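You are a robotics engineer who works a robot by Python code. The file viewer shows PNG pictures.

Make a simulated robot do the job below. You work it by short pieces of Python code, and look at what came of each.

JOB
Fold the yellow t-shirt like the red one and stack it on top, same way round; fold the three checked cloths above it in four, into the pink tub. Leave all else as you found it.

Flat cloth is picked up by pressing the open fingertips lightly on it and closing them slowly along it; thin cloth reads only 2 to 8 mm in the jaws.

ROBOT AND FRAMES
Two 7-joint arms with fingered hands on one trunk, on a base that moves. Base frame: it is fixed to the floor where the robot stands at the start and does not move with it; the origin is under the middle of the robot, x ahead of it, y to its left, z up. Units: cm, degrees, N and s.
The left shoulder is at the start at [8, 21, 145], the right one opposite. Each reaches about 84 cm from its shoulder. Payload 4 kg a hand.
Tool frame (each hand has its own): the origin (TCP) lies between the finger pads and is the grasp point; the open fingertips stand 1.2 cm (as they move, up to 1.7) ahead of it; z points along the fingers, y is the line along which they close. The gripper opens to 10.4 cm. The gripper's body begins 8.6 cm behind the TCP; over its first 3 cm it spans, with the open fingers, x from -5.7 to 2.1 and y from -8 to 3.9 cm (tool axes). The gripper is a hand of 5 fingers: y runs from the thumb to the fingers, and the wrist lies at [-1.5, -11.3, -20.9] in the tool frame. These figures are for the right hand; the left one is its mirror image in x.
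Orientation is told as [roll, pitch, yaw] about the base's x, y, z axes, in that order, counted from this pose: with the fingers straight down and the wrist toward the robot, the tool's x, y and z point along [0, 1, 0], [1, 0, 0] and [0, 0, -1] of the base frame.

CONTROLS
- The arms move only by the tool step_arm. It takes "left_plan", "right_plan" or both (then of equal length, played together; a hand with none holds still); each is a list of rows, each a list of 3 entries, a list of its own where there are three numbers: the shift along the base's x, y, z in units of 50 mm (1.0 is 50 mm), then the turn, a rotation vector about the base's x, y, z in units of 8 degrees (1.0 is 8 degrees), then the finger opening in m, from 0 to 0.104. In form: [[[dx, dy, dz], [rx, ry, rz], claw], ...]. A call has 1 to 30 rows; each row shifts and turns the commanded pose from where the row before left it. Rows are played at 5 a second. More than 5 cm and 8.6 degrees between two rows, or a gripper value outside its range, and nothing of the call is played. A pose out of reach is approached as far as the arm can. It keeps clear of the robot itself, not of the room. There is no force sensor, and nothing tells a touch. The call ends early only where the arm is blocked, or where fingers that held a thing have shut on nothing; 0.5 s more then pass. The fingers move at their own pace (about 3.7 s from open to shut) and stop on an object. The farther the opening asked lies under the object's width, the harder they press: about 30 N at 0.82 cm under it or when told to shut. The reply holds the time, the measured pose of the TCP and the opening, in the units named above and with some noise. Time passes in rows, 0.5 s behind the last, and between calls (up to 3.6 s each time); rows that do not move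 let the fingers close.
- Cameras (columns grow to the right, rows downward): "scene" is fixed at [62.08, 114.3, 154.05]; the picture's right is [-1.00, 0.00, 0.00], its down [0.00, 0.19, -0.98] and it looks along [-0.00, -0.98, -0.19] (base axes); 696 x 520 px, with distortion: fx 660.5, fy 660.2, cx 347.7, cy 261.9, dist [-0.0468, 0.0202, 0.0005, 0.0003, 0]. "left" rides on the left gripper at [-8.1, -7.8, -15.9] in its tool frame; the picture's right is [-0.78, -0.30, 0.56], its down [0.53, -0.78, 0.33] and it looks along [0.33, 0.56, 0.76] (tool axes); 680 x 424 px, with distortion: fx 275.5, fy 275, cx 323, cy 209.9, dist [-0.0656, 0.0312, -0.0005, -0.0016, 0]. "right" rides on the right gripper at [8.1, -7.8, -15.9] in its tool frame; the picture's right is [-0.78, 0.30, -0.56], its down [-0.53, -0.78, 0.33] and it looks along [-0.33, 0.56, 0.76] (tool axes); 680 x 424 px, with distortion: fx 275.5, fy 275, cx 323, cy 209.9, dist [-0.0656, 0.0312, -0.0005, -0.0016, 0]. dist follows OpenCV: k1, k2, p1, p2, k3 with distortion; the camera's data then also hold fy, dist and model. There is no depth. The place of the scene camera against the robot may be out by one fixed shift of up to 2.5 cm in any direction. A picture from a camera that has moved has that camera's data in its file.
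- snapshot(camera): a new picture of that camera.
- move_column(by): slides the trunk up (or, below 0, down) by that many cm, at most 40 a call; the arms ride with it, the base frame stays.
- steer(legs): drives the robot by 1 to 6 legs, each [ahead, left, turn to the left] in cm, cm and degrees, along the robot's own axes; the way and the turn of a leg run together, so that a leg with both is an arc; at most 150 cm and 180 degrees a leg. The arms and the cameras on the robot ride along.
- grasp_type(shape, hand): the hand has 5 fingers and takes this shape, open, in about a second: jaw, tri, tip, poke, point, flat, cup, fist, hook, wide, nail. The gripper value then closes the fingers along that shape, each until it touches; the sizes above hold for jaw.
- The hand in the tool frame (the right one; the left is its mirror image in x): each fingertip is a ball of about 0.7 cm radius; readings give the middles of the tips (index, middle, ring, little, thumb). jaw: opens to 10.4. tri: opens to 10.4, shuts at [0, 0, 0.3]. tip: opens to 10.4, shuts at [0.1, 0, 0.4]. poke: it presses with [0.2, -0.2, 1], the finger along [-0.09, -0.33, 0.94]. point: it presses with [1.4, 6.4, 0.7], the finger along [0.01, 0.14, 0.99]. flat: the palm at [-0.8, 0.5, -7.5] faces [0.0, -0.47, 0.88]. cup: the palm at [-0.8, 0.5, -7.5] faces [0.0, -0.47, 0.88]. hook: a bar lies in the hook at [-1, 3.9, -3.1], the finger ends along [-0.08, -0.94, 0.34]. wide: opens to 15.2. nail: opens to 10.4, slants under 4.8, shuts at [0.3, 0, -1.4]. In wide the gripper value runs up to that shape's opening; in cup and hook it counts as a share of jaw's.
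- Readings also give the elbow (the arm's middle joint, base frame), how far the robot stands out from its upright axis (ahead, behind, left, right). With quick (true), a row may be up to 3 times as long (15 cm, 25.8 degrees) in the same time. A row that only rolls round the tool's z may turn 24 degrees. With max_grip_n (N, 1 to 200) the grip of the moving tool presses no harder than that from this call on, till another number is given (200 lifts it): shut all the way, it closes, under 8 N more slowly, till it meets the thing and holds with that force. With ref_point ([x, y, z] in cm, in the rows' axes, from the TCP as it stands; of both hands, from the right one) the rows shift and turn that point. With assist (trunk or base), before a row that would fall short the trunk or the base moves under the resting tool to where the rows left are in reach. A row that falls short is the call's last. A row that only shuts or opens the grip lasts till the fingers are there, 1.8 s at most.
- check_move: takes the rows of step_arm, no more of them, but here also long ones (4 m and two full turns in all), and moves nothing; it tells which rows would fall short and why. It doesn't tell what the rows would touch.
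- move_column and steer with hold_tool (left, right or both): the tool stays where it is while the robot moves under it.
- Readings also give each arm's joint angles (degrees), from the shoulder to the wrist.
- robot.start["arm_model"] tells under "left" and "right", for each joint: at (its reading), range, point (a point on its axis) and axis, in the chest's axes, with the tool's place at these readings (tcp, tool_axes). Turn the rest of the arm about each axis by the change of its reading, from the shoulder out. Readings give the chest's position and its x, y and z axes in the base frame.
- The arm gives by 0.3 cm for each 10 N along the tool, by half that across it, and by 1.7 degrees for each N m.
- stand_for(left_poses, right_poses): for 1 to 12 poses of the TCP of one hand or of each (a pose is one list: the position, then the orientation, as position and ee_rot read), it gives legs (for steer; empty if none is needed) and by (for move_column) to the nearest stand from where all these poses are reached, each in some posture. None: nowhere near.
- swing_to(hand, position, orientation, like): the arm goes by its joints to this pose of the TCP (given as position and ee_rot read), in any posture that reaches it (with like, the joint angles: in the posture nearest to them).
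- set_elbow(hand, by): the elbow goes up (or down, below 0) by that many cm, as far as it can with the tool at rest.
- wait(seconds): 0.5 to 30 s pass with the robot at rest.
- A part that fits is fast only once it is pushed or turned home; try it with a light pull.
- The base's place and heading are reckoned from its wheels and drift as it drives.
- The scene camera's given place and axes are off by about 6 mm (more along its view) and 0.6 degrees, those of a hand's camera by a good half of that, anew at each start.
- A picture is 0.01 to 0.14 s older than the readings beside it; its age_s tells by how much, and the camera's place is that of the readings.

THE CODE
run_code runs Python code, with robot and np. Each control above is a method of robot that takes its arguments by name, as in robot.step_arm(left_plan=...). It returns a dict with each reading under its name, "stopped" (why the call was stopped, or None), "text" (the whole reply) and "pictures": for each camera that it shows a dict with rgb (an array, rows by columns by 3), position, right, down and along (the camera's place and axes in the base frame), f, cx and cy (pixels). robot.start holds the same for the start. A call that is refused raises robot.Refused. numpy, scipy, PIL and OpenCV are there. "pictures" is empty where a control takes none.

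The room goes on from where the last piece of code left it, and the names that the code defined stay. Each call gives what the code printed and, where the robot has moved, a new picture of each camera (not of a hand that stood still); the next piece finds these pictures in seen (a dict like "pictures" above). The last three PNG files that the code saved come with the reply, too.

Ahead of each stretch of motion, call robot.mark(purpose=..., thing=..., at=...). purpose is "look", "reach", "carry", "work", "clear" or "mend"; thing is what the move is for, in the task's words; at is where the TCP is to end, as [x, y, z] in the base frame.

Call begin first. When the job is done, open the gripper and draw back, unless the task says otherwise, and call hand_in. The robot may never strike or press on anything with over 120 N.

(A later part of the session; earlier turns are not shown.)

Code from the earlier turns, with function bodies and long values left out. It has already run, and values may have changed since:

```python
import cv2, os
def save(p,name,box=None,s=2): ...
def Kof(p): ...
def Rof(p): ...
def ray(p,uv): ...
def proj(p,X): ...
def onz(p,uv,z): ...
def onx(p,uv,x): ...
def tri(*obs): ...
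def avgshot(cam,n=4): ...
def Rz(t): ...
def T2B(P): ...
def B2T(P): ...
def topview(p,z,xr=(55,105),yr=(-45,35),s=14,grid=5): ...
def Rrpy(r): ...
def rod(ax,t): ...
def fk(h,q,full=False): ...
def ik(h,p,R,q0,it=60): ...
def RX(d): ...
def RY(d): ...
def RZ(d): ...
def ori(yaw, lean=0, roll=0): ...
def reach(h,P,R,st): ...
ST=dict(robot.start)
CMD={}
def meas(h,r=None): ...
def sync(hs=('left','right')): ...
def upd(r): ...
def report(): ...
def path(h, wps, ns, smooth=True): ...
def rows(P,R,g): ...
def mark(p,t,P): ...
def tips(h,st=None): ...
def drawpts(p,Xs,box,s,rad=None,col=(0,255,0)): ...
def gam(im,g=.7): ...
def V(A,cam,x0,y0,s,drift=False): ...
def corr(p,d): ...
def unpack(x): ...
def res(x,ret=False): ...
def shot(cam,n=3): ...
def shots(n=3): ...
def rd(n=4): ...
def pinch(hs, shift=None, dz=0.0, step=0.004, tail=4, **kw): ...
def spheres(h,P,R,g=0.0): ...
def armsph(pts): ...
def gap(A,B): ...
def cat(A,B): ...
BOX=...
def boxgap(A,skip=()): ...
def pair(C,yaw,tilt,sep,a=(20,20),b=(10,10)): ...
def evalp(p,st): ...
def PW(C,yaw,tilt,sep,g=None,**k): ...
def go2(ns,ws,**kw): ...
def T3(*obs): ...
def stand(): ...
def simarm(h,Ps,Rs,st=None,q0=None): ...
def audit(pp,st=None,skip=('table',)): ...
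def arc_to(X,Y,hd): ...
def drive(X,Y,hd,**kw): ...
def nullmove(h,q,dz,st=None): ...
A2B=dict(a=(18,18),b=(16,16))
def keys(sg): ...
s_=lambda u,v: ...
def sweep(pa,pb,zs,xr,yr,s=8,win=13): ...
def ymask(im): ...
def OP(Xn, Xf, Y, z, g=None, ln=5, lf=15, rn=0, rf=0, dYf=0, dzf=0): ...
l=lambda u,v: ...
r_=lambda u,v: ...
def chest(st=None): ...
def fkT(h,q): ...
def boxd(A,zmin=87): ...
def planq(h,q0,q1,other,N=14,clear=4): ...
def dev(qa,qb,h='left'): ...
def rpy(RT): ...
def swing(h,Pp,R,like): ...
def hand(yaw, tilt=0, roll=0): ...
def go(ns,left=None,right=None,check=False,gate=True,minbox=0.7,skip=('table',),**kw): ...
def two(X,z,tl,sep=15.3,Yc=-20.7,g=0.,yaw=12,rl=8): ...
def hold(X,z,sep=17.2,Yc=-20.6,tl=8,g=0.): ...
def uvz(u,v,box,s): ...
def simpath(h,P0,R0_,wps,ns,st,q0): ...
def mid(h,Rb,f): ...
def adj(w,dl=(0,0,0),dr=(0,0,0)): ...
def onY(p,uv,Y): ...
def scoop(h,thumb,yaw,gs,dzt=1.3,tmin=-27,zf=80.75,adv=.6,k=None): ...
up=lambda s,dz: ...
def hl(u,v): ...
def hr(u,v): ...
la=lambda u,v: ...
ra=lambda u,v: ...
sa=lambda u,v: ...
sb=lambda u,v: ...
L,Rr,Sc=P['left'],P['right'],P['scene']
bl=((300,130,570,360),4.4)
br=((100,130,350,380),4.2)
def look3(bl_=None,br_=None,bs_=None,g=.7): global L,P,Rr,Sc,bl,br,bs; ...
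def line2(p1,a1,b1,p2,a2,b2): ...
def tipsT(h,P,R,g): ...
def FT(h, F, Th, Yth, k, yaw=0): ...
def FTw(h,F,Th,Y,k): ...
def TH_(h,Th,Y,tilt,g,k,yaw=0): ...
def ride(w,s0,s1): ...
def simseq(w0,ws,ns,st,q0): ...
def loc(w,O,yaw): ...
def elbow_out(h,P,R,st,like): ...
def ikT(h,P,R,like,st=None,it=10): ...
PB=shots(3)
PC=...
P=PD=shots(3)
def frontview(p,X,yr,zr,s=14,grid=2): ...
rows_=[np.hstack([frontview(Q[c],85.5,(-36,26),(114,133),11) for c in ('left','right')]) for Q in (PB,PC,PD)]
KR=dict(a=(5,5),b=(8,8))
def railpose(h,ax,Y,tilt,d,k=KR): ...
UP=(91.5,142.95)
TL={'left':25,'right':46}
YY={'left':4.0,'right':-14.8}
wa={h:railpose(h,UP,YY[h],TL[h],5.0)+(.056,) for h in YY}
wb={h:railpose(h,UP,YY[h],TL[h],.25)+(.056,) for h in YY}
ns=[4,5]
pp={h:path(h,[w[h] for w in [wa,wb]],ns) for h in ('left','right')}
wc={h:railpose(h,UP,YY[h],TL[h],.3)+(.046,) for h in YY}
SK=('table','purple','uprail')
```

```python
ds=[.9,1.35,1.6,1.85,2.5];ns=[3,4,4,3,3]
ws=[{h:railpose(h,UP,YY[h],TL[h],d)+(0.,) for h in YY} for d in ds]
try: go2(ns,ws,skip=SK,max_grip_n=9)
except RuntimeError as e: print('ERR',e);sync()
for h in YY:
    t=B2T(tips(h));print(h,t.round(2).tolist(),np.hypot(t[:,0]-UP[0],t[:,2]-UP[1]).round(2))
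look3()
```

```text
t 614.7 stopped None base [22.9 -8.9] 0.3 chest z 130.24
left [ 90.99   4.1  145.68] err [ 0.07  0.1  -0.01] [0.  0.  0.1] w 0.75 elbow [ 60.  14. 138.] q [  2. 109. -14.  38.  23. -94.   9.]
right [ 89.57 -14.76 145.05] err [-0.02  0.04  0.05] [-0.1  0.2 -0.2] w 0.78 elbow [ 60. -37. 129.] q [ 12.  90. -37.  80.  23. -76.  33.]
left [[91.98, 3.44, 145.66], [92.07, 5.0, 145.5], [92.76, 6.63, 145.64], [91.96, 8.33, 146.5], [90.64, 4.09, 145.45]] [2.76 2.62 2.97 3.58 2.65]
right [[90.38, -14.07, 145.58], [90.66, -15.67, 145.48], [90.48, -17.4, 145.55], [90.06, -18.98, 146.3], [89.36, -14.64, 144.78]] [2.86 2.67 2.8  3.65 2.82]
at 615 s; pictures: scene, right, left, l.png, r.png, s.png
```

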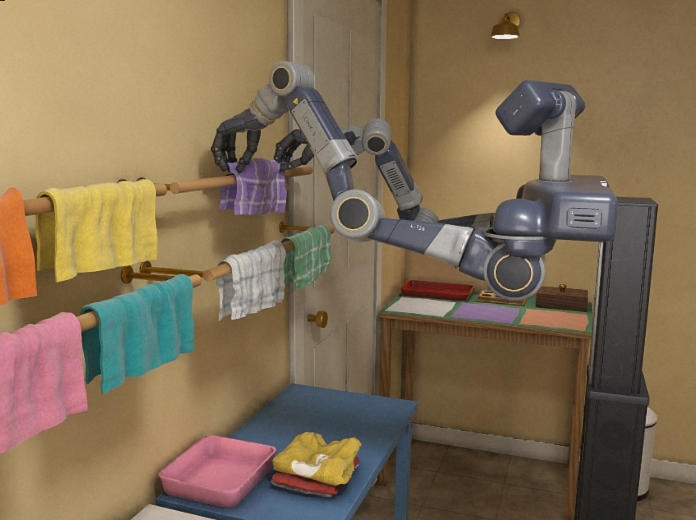

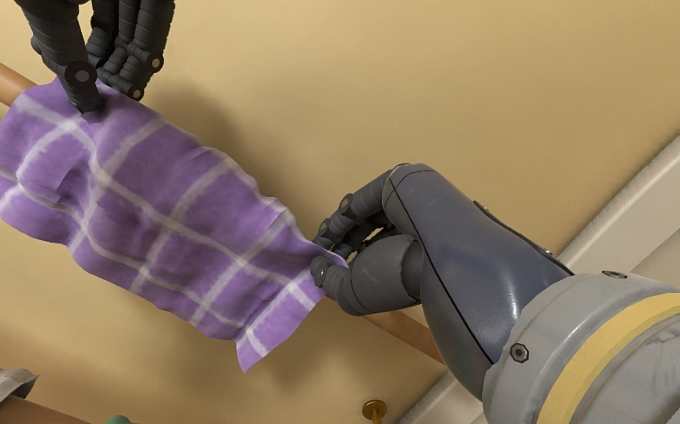

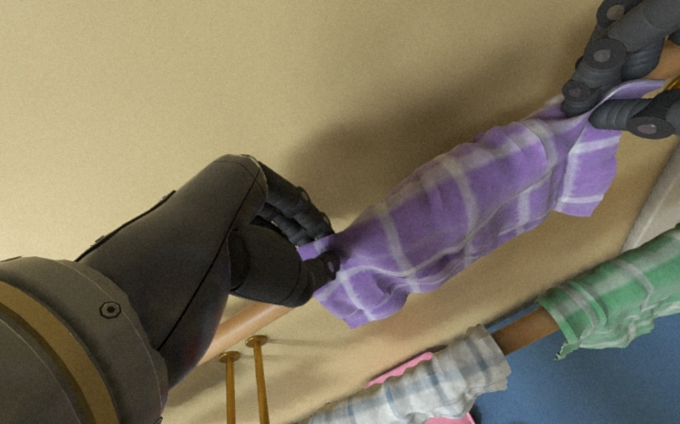

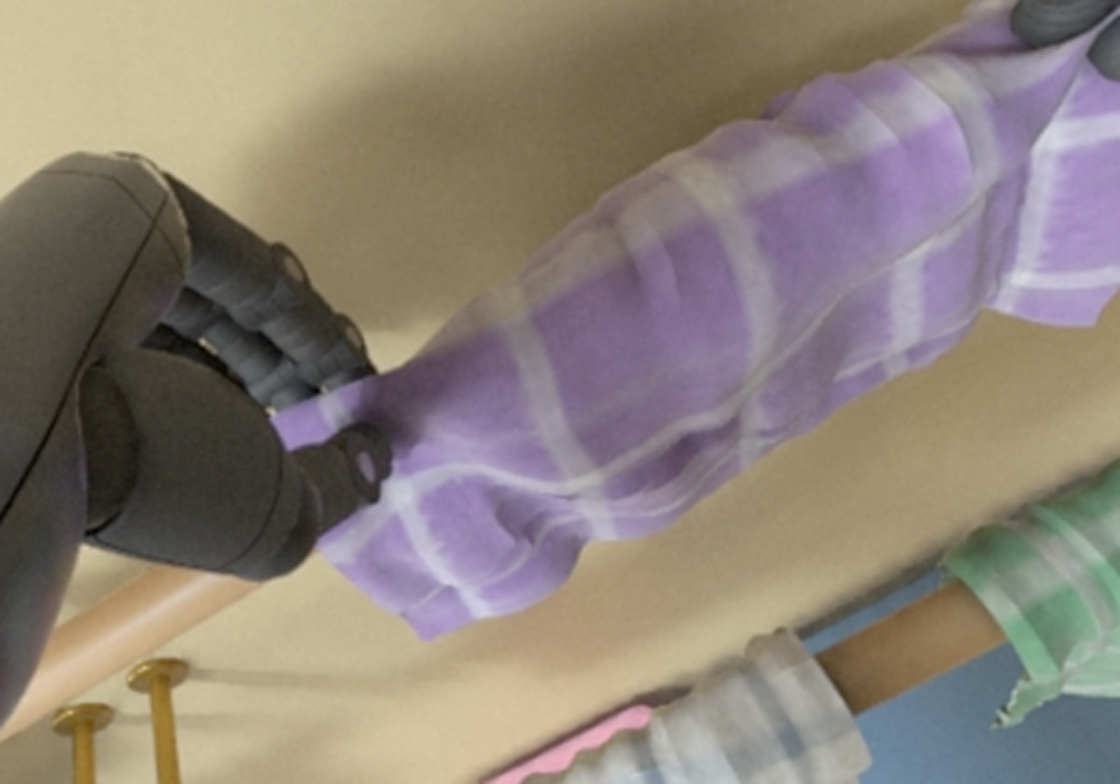

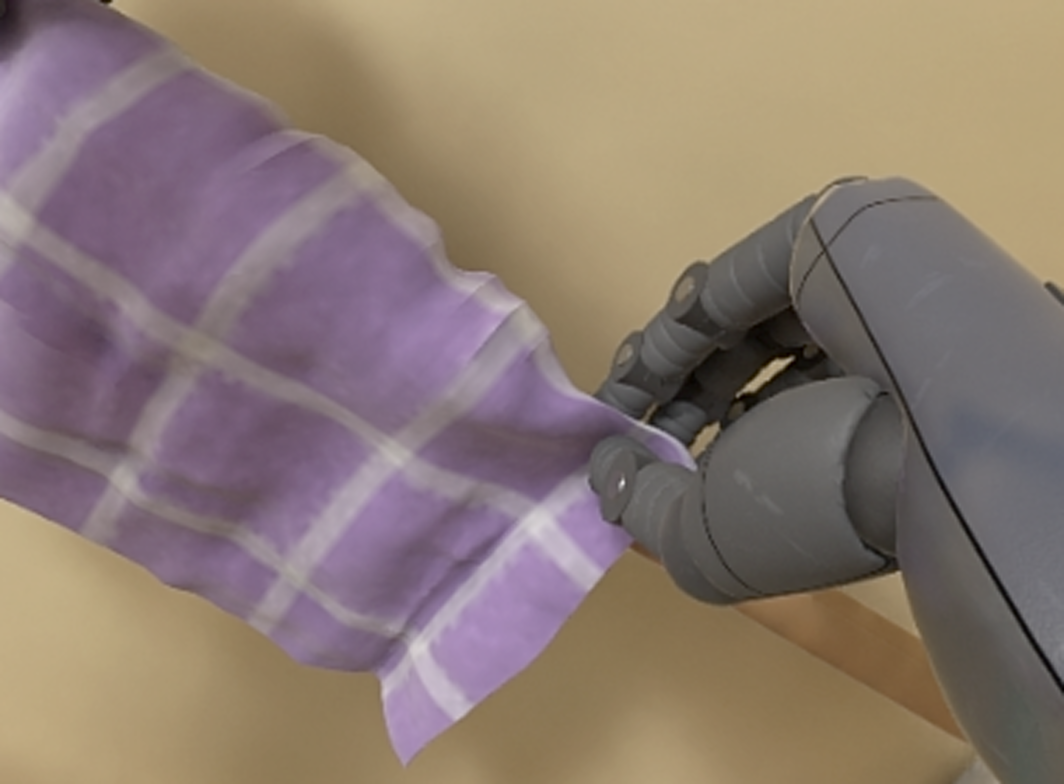

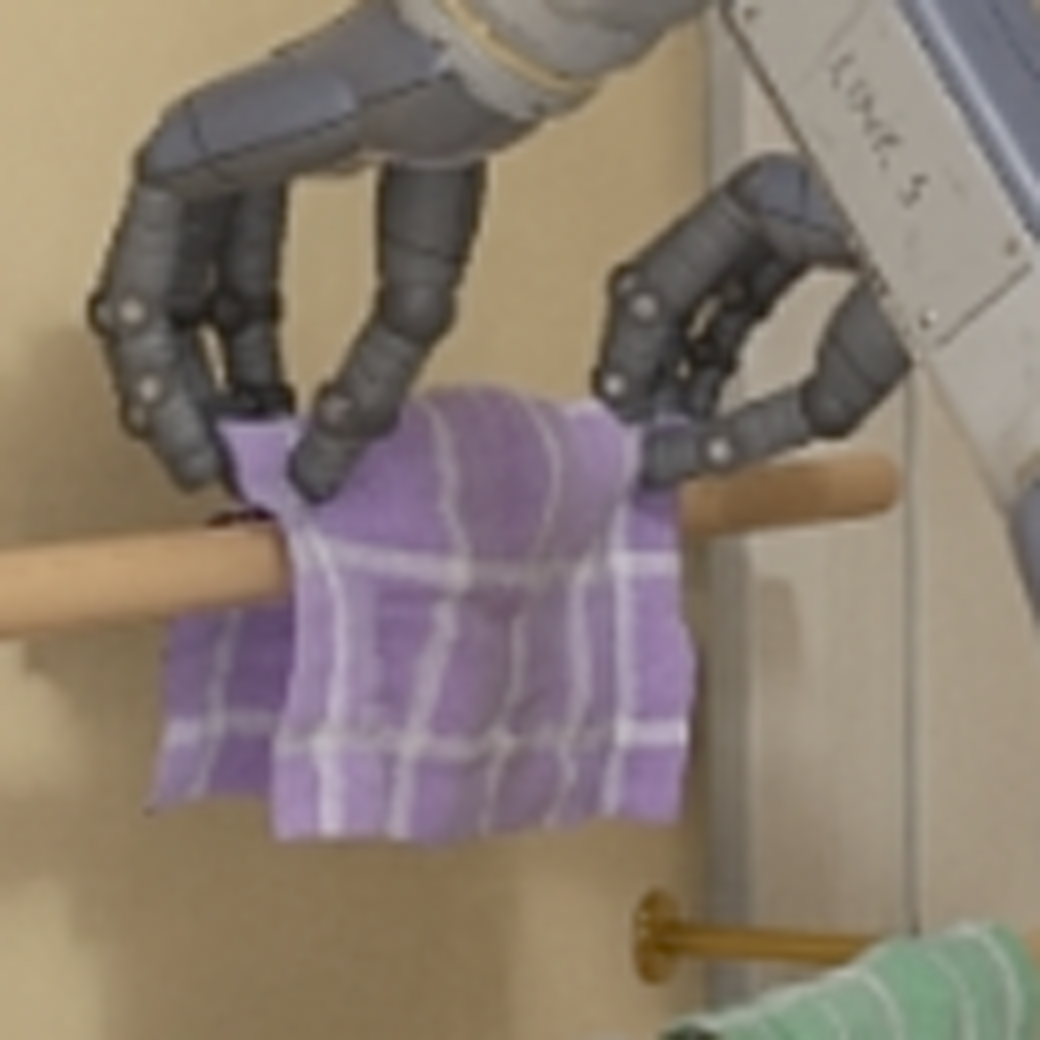

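```python
mark('carry','purple checked cloth',(75,-25,81.5))
w1={'left':((89.2,4.3,149),pair((0,0,0),0,22,18,**KR)['left'][1],0.),'right':((88.4,-15.0,148.8),pair((0,0,0),0,38,18,**KR)['right'][1],0.)}
w2=PW((82,-5.6,150.5),0,32,20,0.,**KR);w3=PW((76.5,-7,146),0,34,20.3,0.,**KR);w4=PW((74.5,-10,134),0,30,20.3,0.,**KR)
ns=[4,4,4,5]
pp={h:path(h,[w[h] for w in [w1,w2,w3,w4]],ns) for h in ('left','right')};S=audit(pp,skip=SK)
print([round(s[2]) for s in S['left']],[round(s[2]) for s in S['right']])
go2(ns,[w1,w2,w3,w4],skip=SK,max_grip_n=12)
del BOX['purple']
look3(((150,0,680,424),2),((0,0,480,424),2.2),((230,150,400,320),6))
```

```text
left ik err 0.00 margin 10 box (np.float64(4.4), 'wall') arm-table (np.float64(16.4), 'white') q [ 28.  83. -44. 114.  38. -98.  49.]
right ik err 0.00 margin 14 box (np.float64(7.3), 'wall') arm-table (np.float64(16.4), 'green') q [ 37.  86. -46. 115.  45. -93.  52.]
arms gap 4.2
[15, 15, 16, 17, 19, 21, 18, 16, 14, 12, 11, 10, 10, 10, 11, 12, 14, 17] [35, 32, 30, 28, 26, 24, 23, 21, 19, 17, 15, 14, 14, 14, 15, 17, 19, 22]
t 618.7 stopped None base [22.9 -8.9] 0.3 chest z 130.1
left [7.4460e+01 6.0000e-02 1.3397e+02] err [-0.04 -0.09 -0.03] [-0.1 -0.2 -0.1] w 0.78 elbow [ 58.  16. 118.] q [   6.   70.  -23.  115.   17. -110.   28.]
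right [ 74.35 -20.17 134.04] err [-0.15 -0.02  0.04] [-0.2 -0.1 -0.1] w 0.52 elbow [ 57. -42. 122.] q [  24.   76.  -33.  116.   33. -105.   39.]
at 619 s; pictures: scene, right, left, l.png, r.png, s.png
```

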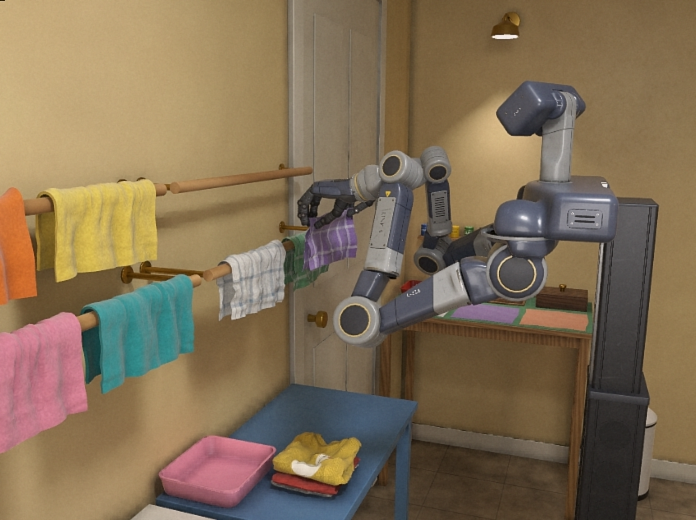

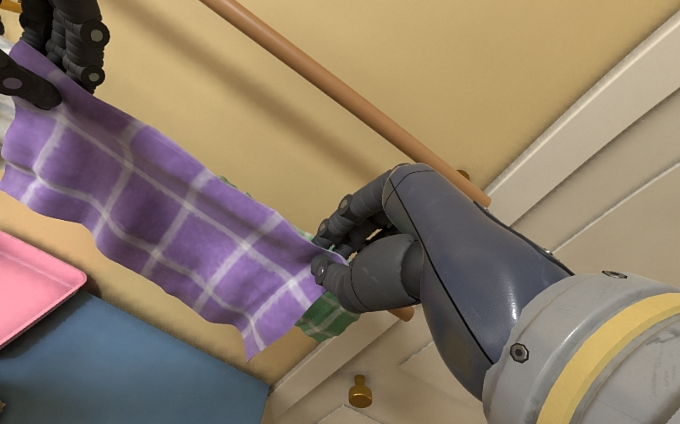

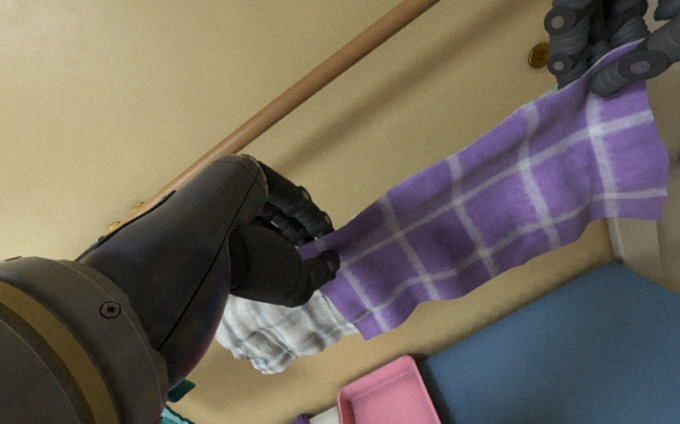

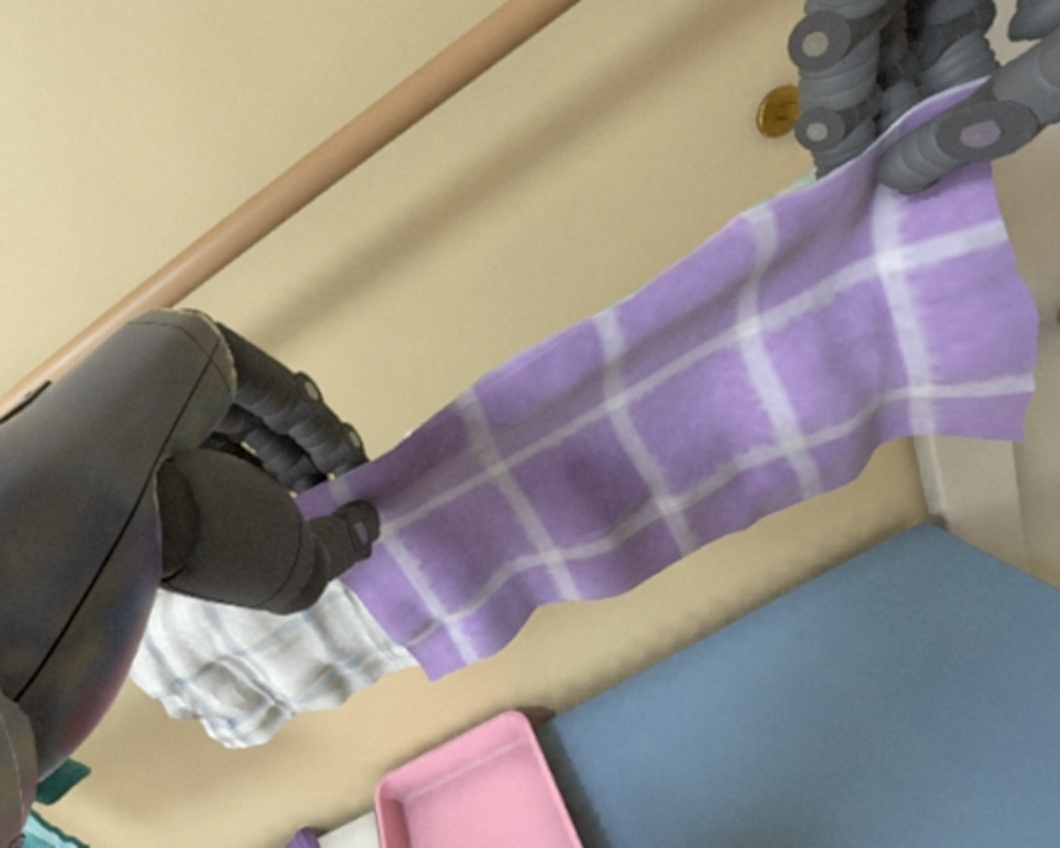

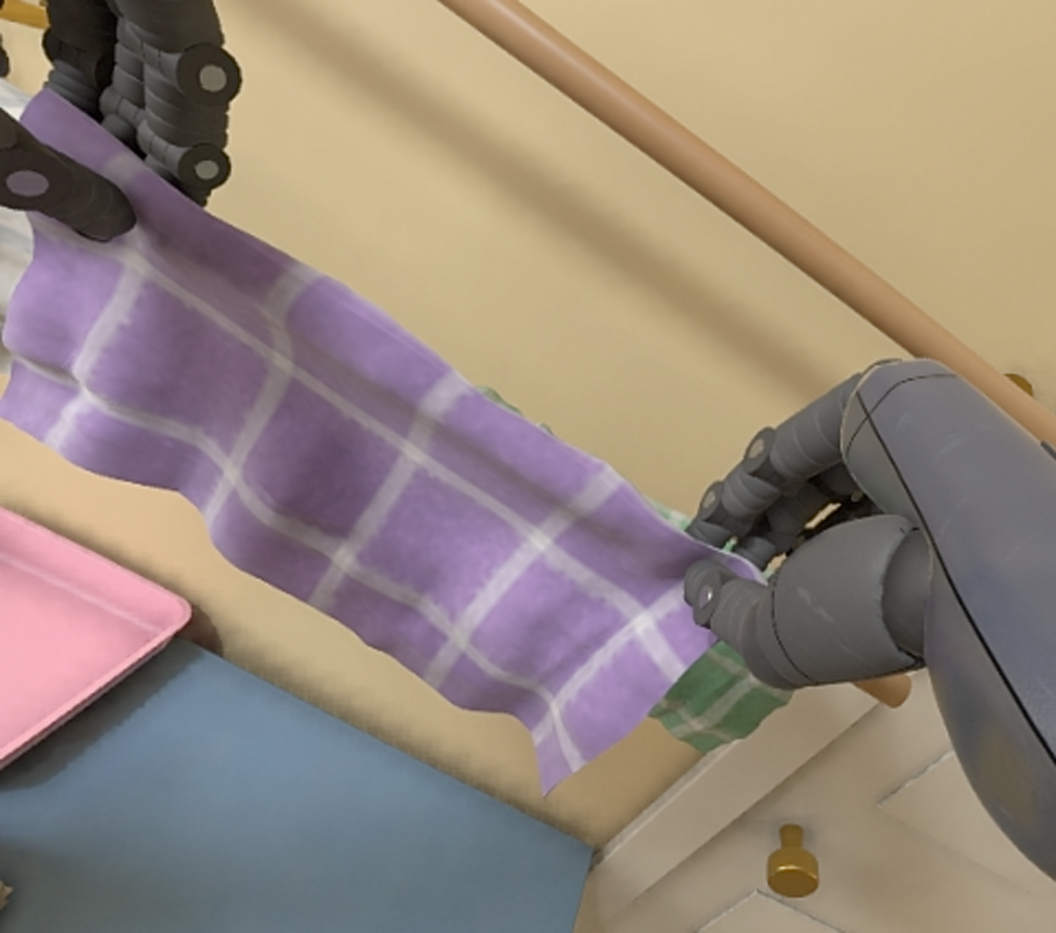

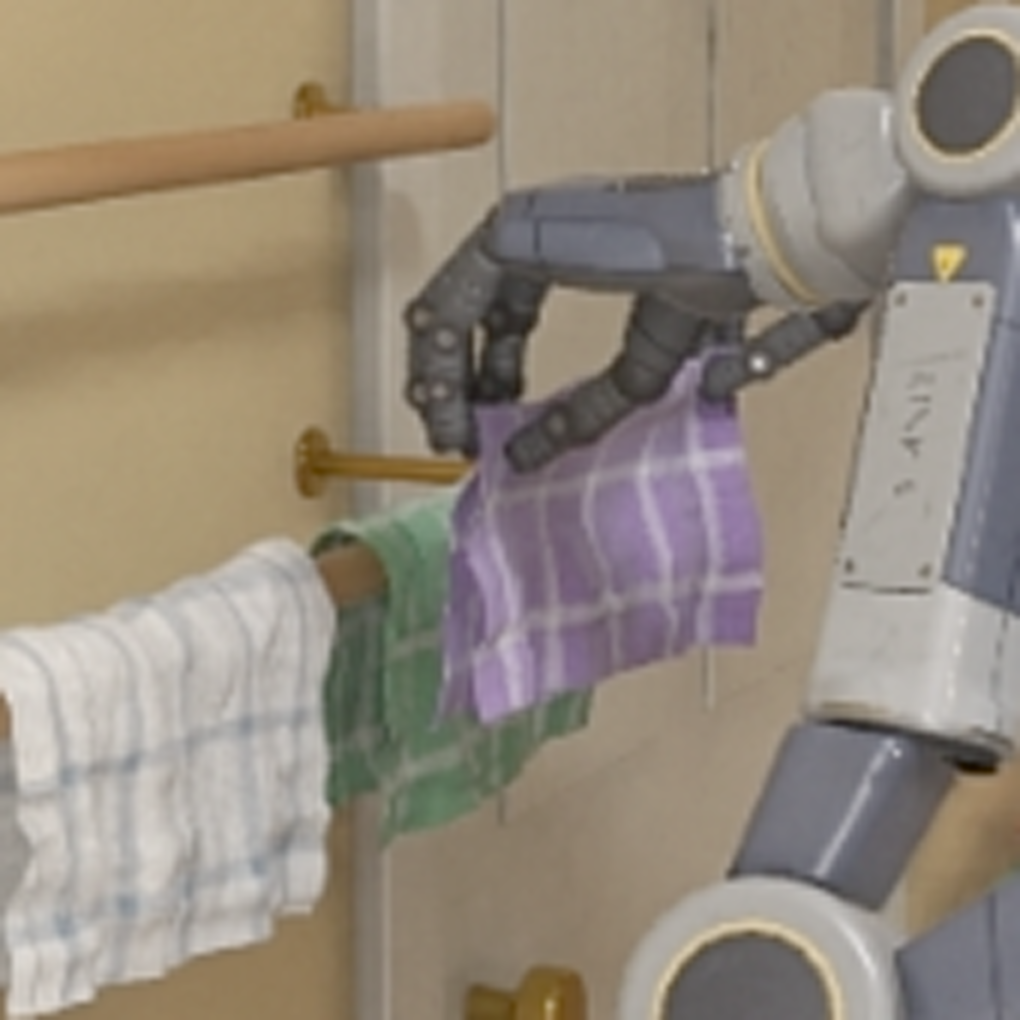

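```python
for n,a,b in [('cornerL',(432,680),(0,418)),('cornerR',(1022,441),(545,795)),('x L',(388,530),(133,260)),('x R',(890,262),(643,622)),('x L2',(447,620),(85,395)),('x R2',(918,392),(555,712)),('x mid',(617,405),(412,455)),('top mid',(603,316),(452,375))]:
    print(n,T3((L,uvz(*a,*bl)),(Rr,uvz(*b,*br))))
cur={h:(CMD[h][0],CMD[h][1],0.) for h in CMD};s0=stand();q0={h:np.array(ST[h+'_joint angles']) for h in CMD}
def layway(S,psi,sep=20.2,k=KR,tl=30):
    u=RZ(psi)@[1,0,0];S=np.array([S[0],S[1],0.])
    return [PW(S+u*d+[0,0,z],psi,t,sep,0.,**k) for d,z,t in [(6,96,tl),(6,91.3,tl),(2,87.5,tl),(-2.5,83.5,tl),(-5.5,81.7,tl-4)]]
def pinway(S,psi,sep=9.2):
    S=np.array([S[0],S[1],0.])
    return [PW(S+[0,0,z],psi,0,sep,.04,**A2B) for z in (87,81)]
for S_ in [(79,-21),(77,-21)]:
  for psi in (45,30,-45,-60):
    lw=layway(S_,psi);d1=PW((75,-14,116),psi*.2,28,20.2,0.,**KR);d2=PW((78,-18,102),psi*.7,28,20.2,0.,**KR)
    o,g,q=simseq(cur,[d1,d2]+lw,[5,5,3,2,3,3,3],s0,q0)
    p2=psi-90*np.sign(psi)
    up_=PW((S_[0]-2,S_[1],89),(psi+p2)/2,10,15,.04,**A2B)
    o2,g2,q2=simseq(lw[-1],[up_]+pinway(S_,p2),[7,7,3],s0,q)
    print(S_,psi,o,g,'\n      ',o2,g2,{h:q2[h].round().tolist() for h in q2})
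```

```text
cornerL (array([ 74.7,   2.5, 123.9]), [0.03, 0.03])
cornerR (array([ 72.2, -20.2, 123.3]), [0.01, 0.01])
x L (array([ 74.6,  -0.5, 132.3]), [0.05, 0.05])
x R (array([ 74.5, -19.4, 130.8]), [0.02, 0.02])
x L2 (array([7.460e+01, 1.000e-01, 1.267e+02]), [0.02, 0.02])
x R2 (array([ 73.7, -18.8, 125.8]), [0.05, 0.05])
x mid (array([ 75.1,  -9.8, 131.2]), [0.02, 0.02])
top mid (array([ 73.7, -10.2, 135.4]), [0.04, 0.04])
(79, -21) 45 {'left': (0.0, 6, 6.6, 'white'), 'right': (0.0, 13, 0.9, 'green')} 3.7 
       {'left': (6.2, 0, 4.3, 'white'), 'right': (0.0, 22, 11.6, 'wall')} 2.7 {'left': [-18.0, 63.0, -22.0, 2.0, 77.0, -51.0, -75.0], 'right': [36.0, 7.0, -53.0, 81.0, -19.0, -47.0, 59.0]}
(79, -21) 30 {'left': (0.0, 6, 6.4, 'white'), 'right': (0.0, 13, 2.3, 'green')} 4.3 
       {'left': (22.4, 0, -1.3, 'green'), 'right': (0.0, 38, 13.7, 'green')} 2.7 {'left': [-26.0, 71.0, -41.0, 2.0, 103.0, -64.0, -97.0], 'right': [33.0, 12.0, -63.0, 79.0, -29.0, -61.0, 88.0]}
(79, -21) -45 {'left': (0.0, 6, -0.7, 'stack'), 'right': (0.0, 13, 6.6, 'green')} 4.2 
       {'left': (0.0, 39, -0.7, 'stack'), 'right': (5.3, 0, 7.1, 'green')} 2.7 {'left': [-30.0, 30.0, -29.0, 52.0, -29.0, -63.0, 99.0], 'right': [8.0, 59.0, -108.0, 2.0, -22.0, 71.0, 89.0]}
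(79, -21) -60 {'left': (8.3, 0, -1.0, 'white'), 'right': (0.0, 13, 4.5, 'stack')} 4.1 
       {'left': (6.7, 0, 1.3, 'stack'), 'right': (0.0, 19, 4.5, 'stack')} 2.7 {'left': [-22.0, 26.0, -29.0, 58.0, -24.0, -51.0, 79.0], 'right': [19.0, 42.0, -24.0, 33.0, 63.0, -65.0, -67.0]}
(77, -21) 45 {'left': (0.0, 6, 6.6, 'white'), 'right': (0.0, 13, 0.8, 'green')} 3.8 
       {'left': (2.6, 0, 4.6, 'white'), 'right': (0.0, 31, 13.6, 'wall')} 2.7 {'left': [-17.0, 60.0, -17.0, 2.0, 71.0, -50.0, -74.0], 'right': [47.0, 2.0, -60.0, 84.0, -21.0, -46.0, 55.0]}
(77, -21) 30 {'left': (0.0, 6, 6.4, 'white'), 'right': (0.0, 13, 2.2, 'green')} 4.3 
       {'left': (23.3, 0, -1.0, 'green'), 'right': (0.0, 17, 14.3, 'stack')} 2.7 {'left': [-27.0, 72.0, -38.0, 2.0, 100.0, -63.0, -97.0], 'right': [89.0, -17.0, -90.0, 83.0, -45.0, -46.0, 64.0]}
(77, -21) -45 {'left': (0.0, 6, -0.7, 'stack'), 'right': (0.0, 13, 6.6, 'green')} 4.2 
       {'left': (0.0, 40, -0.7, 'stack'), 'right': (0.0, 15, 7.3, 'green')} 2.7 {'left': [-28.0, 28.0, -33.0, 56.0, -29.0, -66.0, 101.0], 'right': [20.0, 61.0, -111.0, 17.0, -27.0, 61.0, 93.0]}
(77, -21) -60 {'left': (9.8, 0, -0.0, 'stack'), 'right': (0.0, 13, 4.5, 'stack')} 4.1 
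       {'left': (0.0, 12, -0.0, 'stack'), 'right': (0.0, 18, 4.5, 'stack')} 2.7 {'left': [-21.0, 23.0, -31.0, 62.0, -25.0, -53.0, 80.0], 'right': [18.0, 36.0, -14.0, 41.0, 54.0, -69.0, -66.0]}
at 619 s; pictures: none, as the robot has not moved
```

```python
def tubway(z0=80.4):
    return [PW((80,-5,97),0,25,9.2,0.,**A2B),PW((91,17.7,96),0,25,9.2,0.,**A2B),PW((92,17.7,91),0,25,9.2,0.,**A2B),PW((85.5,17.7,z0+2),0,12,9.2,0.,**A2B)]
res=[]
for st in [(26,-9,120,0),(29,-9,120,0),(26,-6,116,0),(29,-12,124,0),(27,-12,120,6),(27,-9,124,0)]:
  for S_,psi in [((78,-20),45),((79,-22),-45)]:
    r0=ride(cur,s0,st)
    lw=layway(S_,psi,tl=25 if psi>0 else 18);d1=PW((76,-14,112),psi*.2,24,20.2,0.,**KR);d2=PW((78,-18,100),psi*.7,26,20.2,0.,**KR)
    o,g,q=simseq(r0,[d1,d2]+lw,[5,5,3,2,3,3,3],st,q0)
    p2=psi-90*np.sign(psi)
    up_=PW((S_[0]-2,S_[1],89),(psi+p2)/2,10,15,.04,**A2B);pw=pinway(S_,p2)
    o2,g2,q2=simseq(lw[-1],[up_]+pw,[7,7,3],st,q)
    o3,g3,q3=simseq(pw[-1],[PW((S_[0],S_[1],94),p2*.7,15,9.2,0.,**A2B)]+tubway(),[4,6,6,2,4],st,q2)
    f=lambda o:[(o[h][0],o[h][1],o[h][2],o[h][3]) for h in o]
    print(st,psi,f(o),'\n    ',f(o2),'\n    ',f(o3))
```

```text
(26, -9, 120, 0) 45 [(0.0, 0, 2.8, 'white'), (0.0, 13, 1.9, 'green')] 
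     [(0.0, 12, 4.4, 'white'), (0.0, 33, 12.2, 'wall')] 
     [(0.0, 36, -0.7, 'tub'), (0.0, 26, -0.7, 'tub')]
(26, -9, 120, 0) -45 [(0.0, 6, -1.7, 'white'), (0.0, 9, 2.9, 'green')] 
     [(0.0, 22, 1.5, 'stack'), (0.0, 1, 7.7, 'green')] 
     [(0.0, 24, -0.7, 'tub'), (0.0, 21, -0.7, 'tub')]
(29, -9, 120, 0) 45 [(3.5, 0, -0.2, 'white'), (0.0, 13, -0.1, 'green')] 
     [(0.0, 10, 4.4, 'stack'), (0.0, 28, 12.2, 'wall')] 
     [(0.0, 30, -0.7, 'tub'), (0.0, 20, -0.7, 'tub')]
(29, -9, 120, 0) -45 [(0.0, 6, -1.7, 'white'), (0.0, 3, -0.1, 'green')] 
     [(0.0, 19, 1.5, 'stack'), (0.0, 6, 7.7, 'green')] 
     [(0.0, 20, -0.7, 'tub'), (0.0, 22, -0.7, 'tub')]
(26, -6, 116, 0) 45 [(5.7, 0, 2.8, 'white'), (0.0, 13, 1.7, 'green')] 
     [(0.0, 12, 3.9, 'stack'), (0.0, 29, 12.2, 'wall')] 
     [(0.0, 33, -0.7, 'tub'), (0.0, 23, -0.7, 'tub')]
(26, -6, 116, 0) -45 [(0.0, 6, -1.7, 'white'), (0.0, 10, 2.9, 'green')] 
     [(0.0, 17, 1.5, 'stack'), (0.0, 3, 7.7, 'green')] 
     [(0.0, 18, -0.7, 'tub'), (0.0, 12, -0.7, 'tub')]
(29, -12, 124, 0) 45 [(0.0, 4, 0.9, 'white'), (0.0, 13, 0.9, 'green')] 
     [(0.0, 11, 4.4, 'white'), (0.0, 26, 12.2, 'wall')] 
     [(0.0, 33, -0.7, 'tub'), (0.0, 26, -0.7, 'tub')]
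(29, -12, 124, 0) -45 [(0.0, 6, -1.7, 'white'), (0.0, 7, 0.9, 'green')] 
     [(0.0, 25, 1.5, 'stack'), (0.0, 7, 7.7, 'green')] 
     [(0.0, 27, -0.7, 'tub'), (0.0, 23, -0.7, 'tub')]
(27, -12, 120, 6) 45 [(0.0, 2, 3.3, 'white'), (0.0, 13, 0.7, 'green')] 
     [(0.0, 12, 4.4, 'white'), (0.0, 28, 12.2, 'wall')] 
     [(0.0, 38, -0.7, 'tub'), (0.0, 21, -0.7, 'tub')]
(27, -12, 120, 6) -45 [(0.0, 6, -1.7, 'white'), (0.6, 0, 0.7, 'green')] 
     [(0.0, 24, 1.5, 'stack'), (0.0, 5, 7.7, 'green')] 
     [(0.0, 26, -0.7, 'tub'), (0.0, 22, -0.7, 'tub')]
(27, -9, 124, 0) 45 [(0.0, 6, 2.3, 'white'), (0.0, 13, 2.0, 'green')] 
     [(0.0, 14, 4.4, 'white'), (0.0, 35, 12.2, 'wall')] 
     [(0.0, 37, -0.7, 'tub'), (0.0, 28, -0.7, 'tub')]
(27, -9, 124, 0) -45 [(0.0, 6, -1.7, 'white'), (0.0, 13, 2.4, 'green')] 
     [(0.0, 27, 1.5, 'stack'), (0.0, 7, 7.7, 'green')] 
     [(0.0, 28, -0.7, 'tub'), (0.0, 22, -0.7, 'tub')]
at 619 s; pictures: none, as the robot has not moved
```

```python
d1=PW((73.5,-14,114),8,26,20.2,0.,**KR)
pp={h:path(h,[d1[h]],[7]) for h in ('left','right')};S=audit(pp)
go2([7],[d1])
upd(robot.move_column(by=-6));sync()
drive(27,-9,0)
S_=(78,-20);lw=layway(S_,45,tl=27)
d2=PW((79,-17,101),30,28,20.2,0.,**KR)
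ns=[5,4,3,3,3,3];pp={h:path(h,[w[h] for w in [d2]+lw],ns) for h in ('left','right')};S=audit(pp)
print([round(s[2]) for s in S['left']],[round(s[2]) for s in S['right']],[float(boxgap(s[3],('table',))[0]) for s in S['right']])
print(robot.check_move(**{h+'_plan':rows(*pp[h]) for h in pp})['text'][:200])
```

```text
left ik err 0.00 margin 6 box (np.float64(7.0), 'white') arm-table (np.float64(16.9), 'stack') q [ 15.  36. -56. 122. -12. -93.  46.]
right ik err 0.00 margin 13 box (np.float64(5.0), 'green') arm-table (np.float64(22.0), 'rail') q [ 55.  41. -62. 121.  32. -69.  21.]
arms gap 4.5
t 620.9 stopped None base [22.9 -8.9] 0.3 chest z 130.11
left [ 72.04  -4.02 113.97] err [-0.05 -0.02 -0.03] [ 0.2 -0.2 -0.1] w 0.78 elbow [ 45.  16. 104.] q [  8.  32. -49. 122. -16. -92.  41.]
right [ 74.84 -23.97 114.1 ] err [-0.06  0.03  0.1 ] [0.1 0.  0.1] w 0.52 elbow [ 40. -42. 104.] q [ 46.  32. -49. 122.  29. -75.  12.]
t 624.8 stopped None base [27.2 -8.8] 0.3 chest z 124.1
left [ 76.28  -4.39 107.94] err [0. 0. 0.] [0. 0. 0.] w 0.78 elbow [49. 16. 98.] q [  9.  32. -49. 122. -15. -93.  41.]
right [ 78.98 -24.35 108.06] err [0. 0. 0.] [0. 0. 0.] w 0.52 elbow [ 44. -42.  98.] q [ 47.  33. -49. 122.  29. -75.  12.]
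left ik err 0.00 margin 9 box (np.float64(5.4), 'white') arm-table (np.float64(9.9), 'stack') q [ -63.   25.   -9.   61.  -55. -101.  107.]
right ik err 0.00 margin 26 box (np.float64(1.8), 'green') arm-table (np.float64(8.9), 'green') q [ 53.  31. -48.  61.  84. -68. -79.]
arms gap 4.1
[23, 21, 18, 16, 14, 12, 11, 10, 9, 9, 11, 13, 15, 16, 15, 14, 14, 14, 13, 13, 14, 14] [26, 30, 35, 40, 46, 52, 55, 56, 56, 55, 55, 56, 57, 57, 55, 54, 53, 51, 50, 49, 48, 47] [2.0, 1.8, 2.4, 2.8, 2.8, 3.3, 4.1, 3.8, 4.4, 4.5, 4.5, 4.5, 4.5, 5.0, 6.2, 7.3, 8.4, 9.5, 10.5, 11.2, 11.9, 12.4]
every row is in reach
left fingertips at the last pose, as now bent (base frame): [[58.4, -39.0, 81.9], [57.9, -37.3, 81.7], [57.7, -35.6, 82.0], [56.2, -34.4, 82.7], [57.0, -38.8, 81.5]]
right finger
at 626 s; pictures: scene, right, left
```

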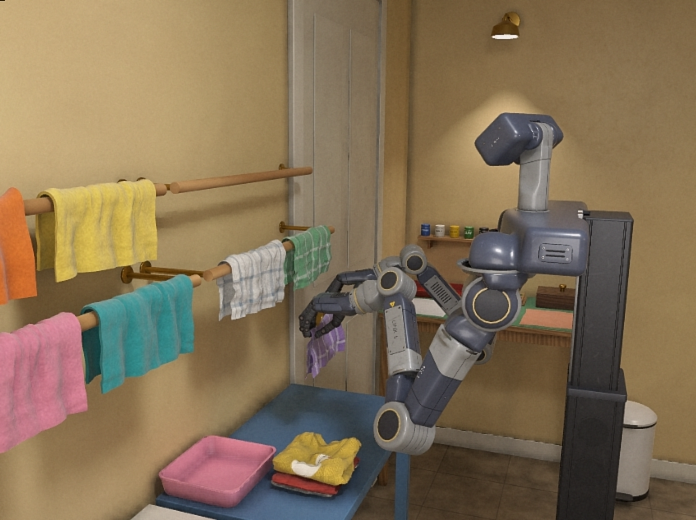

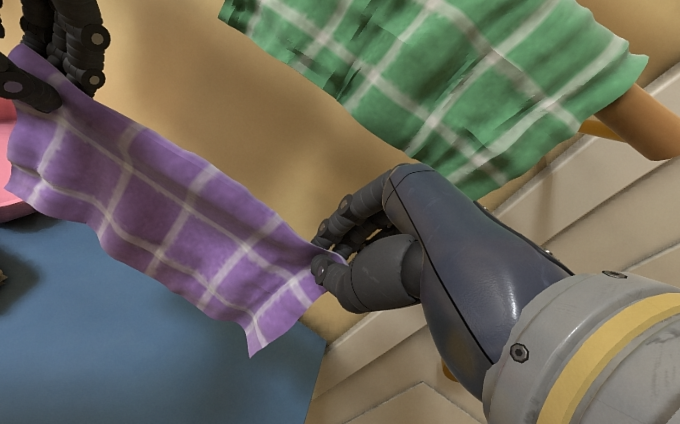

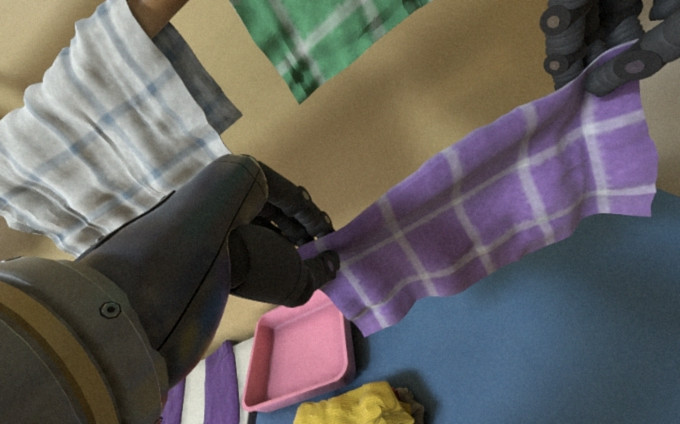

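```python
go2(ns,[d2]+lw)
look3(((150,0,680,424),2),((0,0,480,424),2.2),((250,360,430,470),6))
```

```text
t 631.5 stopped None base [27.1 -8.8] 0.3 chest z 124.02
left [ 66.87 -16.76  81.71] err [-0.1  -0.01  0.01] [0.  0.2 0.2] w 0.78 elbow [45.  4. 97.] q [ -44.   29.  -41.   62.  -38. -108.  113.]
right [ 81.04 -31.05  81.66] err [-0.22 -0.02 -0.04] [ 0.2 -0.2 -0.2] w 0.52 elbow [ 42. -42.  97.] q [ 53.  30. -46.  63.  82. -68. -78.]
at 631 s; pictures: scene, right, left, l.png, r.png, s.png
```

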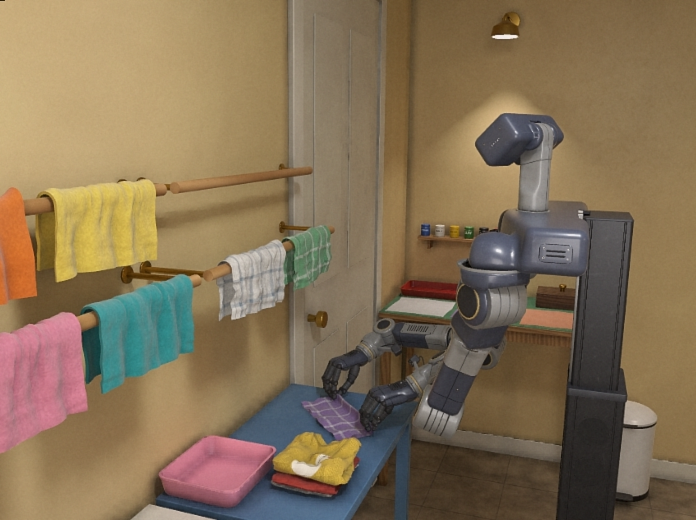

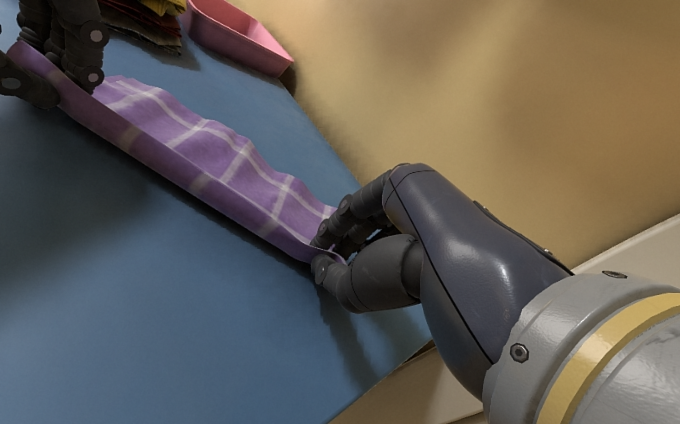

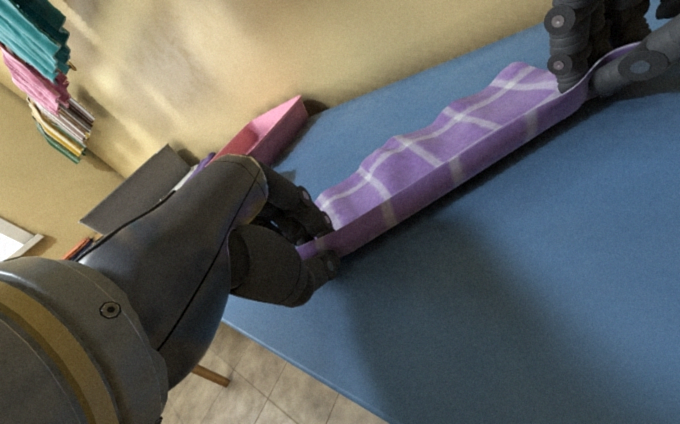

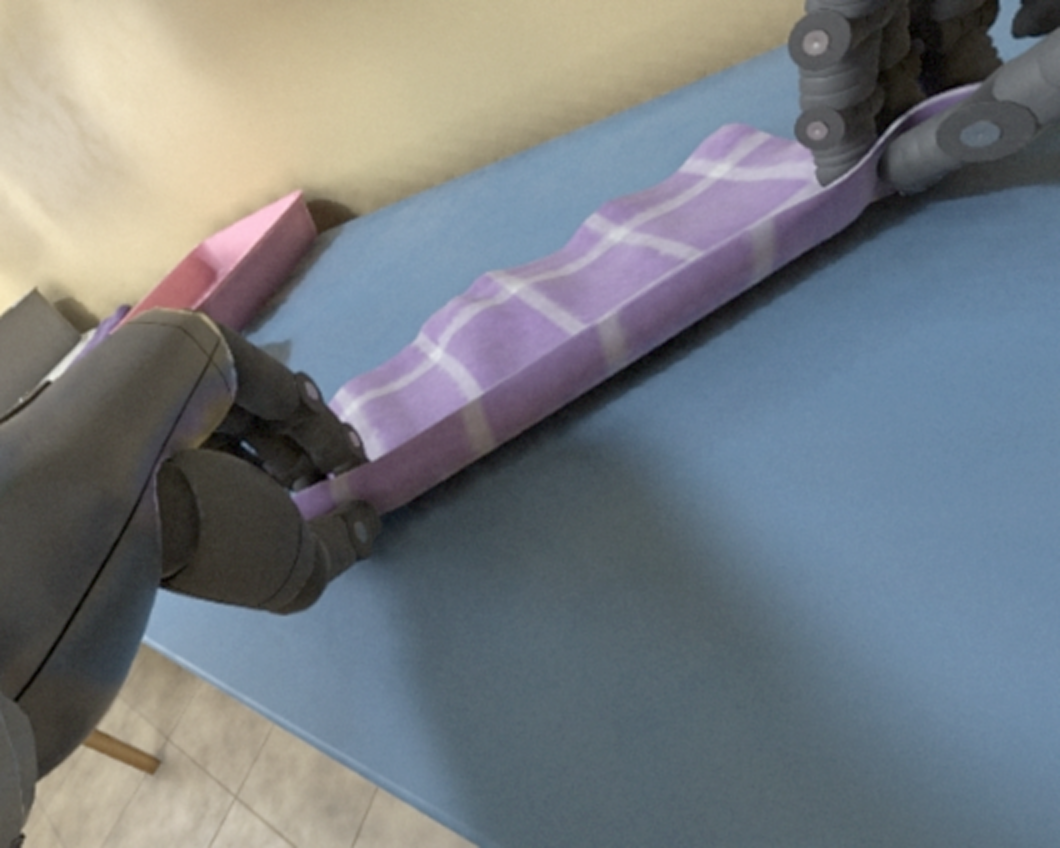

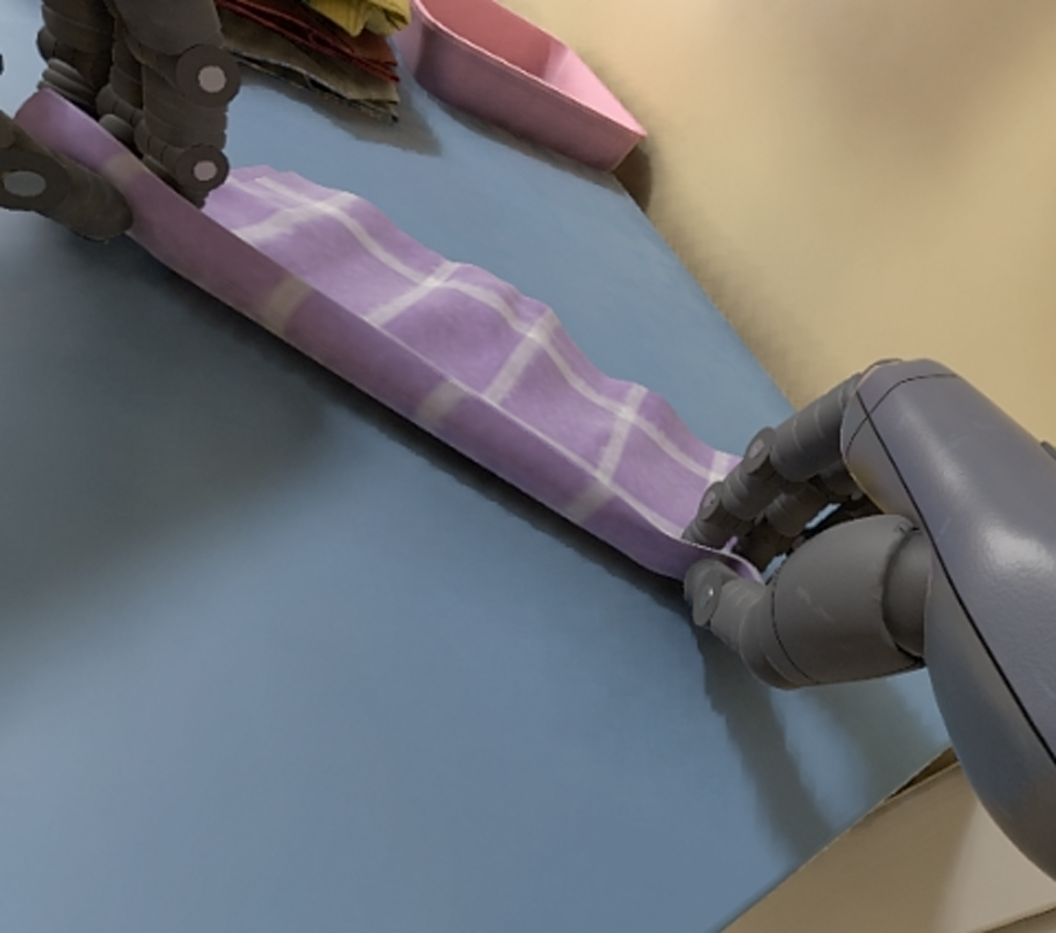

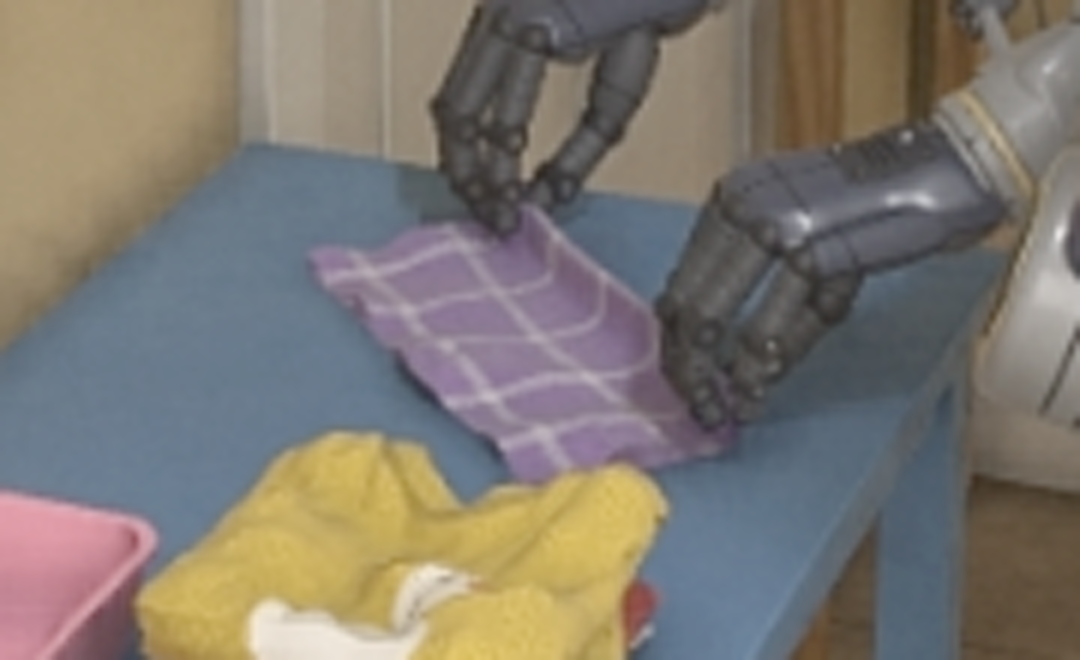

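```python
def relway(S,psi,sep=20.2):
    u=RZ(psi)@[1,0,0];S=np.array([S[0],S[1],0.])
    return [PW(S+u*d+[0,0,z],psi,t,sep,g,**KR) for d,z,t,g in [(-6.5,81.8,16,.016),(-8.0,81.9,10,.04),(-8.0,85,10,.042)]]
rw=relway(S_,45)
up_=PW((S_[0]-2,S_[1]-1,89),0,8,15,.042,**A2B);hov=PW((S_[0]-.5,S_[1]-.5,87.5),-45,2,10,.042,**A2B)
ns=[3,4,3,7,7];ws=rw+[up_,hov]
pp={h:path(h,[w[h] for w in ws],ns) for h in ('left','right')};S=audit(pp)
print([round(s[2]) for s in S['left']],[round(s[2]) for s in S['right']])
mark('reach','purple checked cloth',(S_[0],S_[1],81))
go2(ns,ws)
def tv2(z=80.4,xr=(60,96),yr=(-38,-2),s=18):
    save(gam(np.hstack([topview(p,z,xr,yr,s,2) for p in (L,Rr)]),.8),'tv.png',None,1)
look3(((150,0,680,424),2),((0,0,480,424),2.2),((250,360,430,470),6));tv2()
```

```text
left ik err 0.00 margin 8 box (np.float64(4.4), 'white') arm-table (np.float64(6.8), 'white') q [-15.  41.  -4.  56.  43. -75. -43.]
right ik err 0.00 margin 34 box (np.float64(12.4), 'wall') arm-table (np.float64(13.9), 'table') q [ 59.  -8. -68. 112. -22. -65.  39.]
arms gap 3.5
[8, 9, 9, 10, 11, 11, 11, 12, 11, 10, 9, 15, 22, 31, 41, 47, 48, 50, 53, 52, 49, 46, 44, 42, 40] [47, 46, 46, 46, 45, 44, 44, 43, 43, 42, 41, 42, 43, 44, 43, 42, 41, 40, 41, 38, 36, 34, 34, 34, 35]
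t 637.5 stopped None base [27.1 -8.8] 0.3 chest z 124.11
left [ 81.12 -16.96  87.47] err [ 0.09  0.01 -0.03] [-0.   0.3  0.2] w 4.21 elbow [ 55.  13. 102.] q [  0.  44. -35.  57.  61. -66. -36.]
right [ 73.97 -24.01  87.39] err [ 0.01  0.03 -0.11] [ 0.1  0.1 -0. ] w 4.29 elbow [ 31. -25.  95.] q [ 65. -12. -72. 112. -23. -63.  35.]
at 638 s; pictures: scene, right, left, r.png, s.png, tv.png
```

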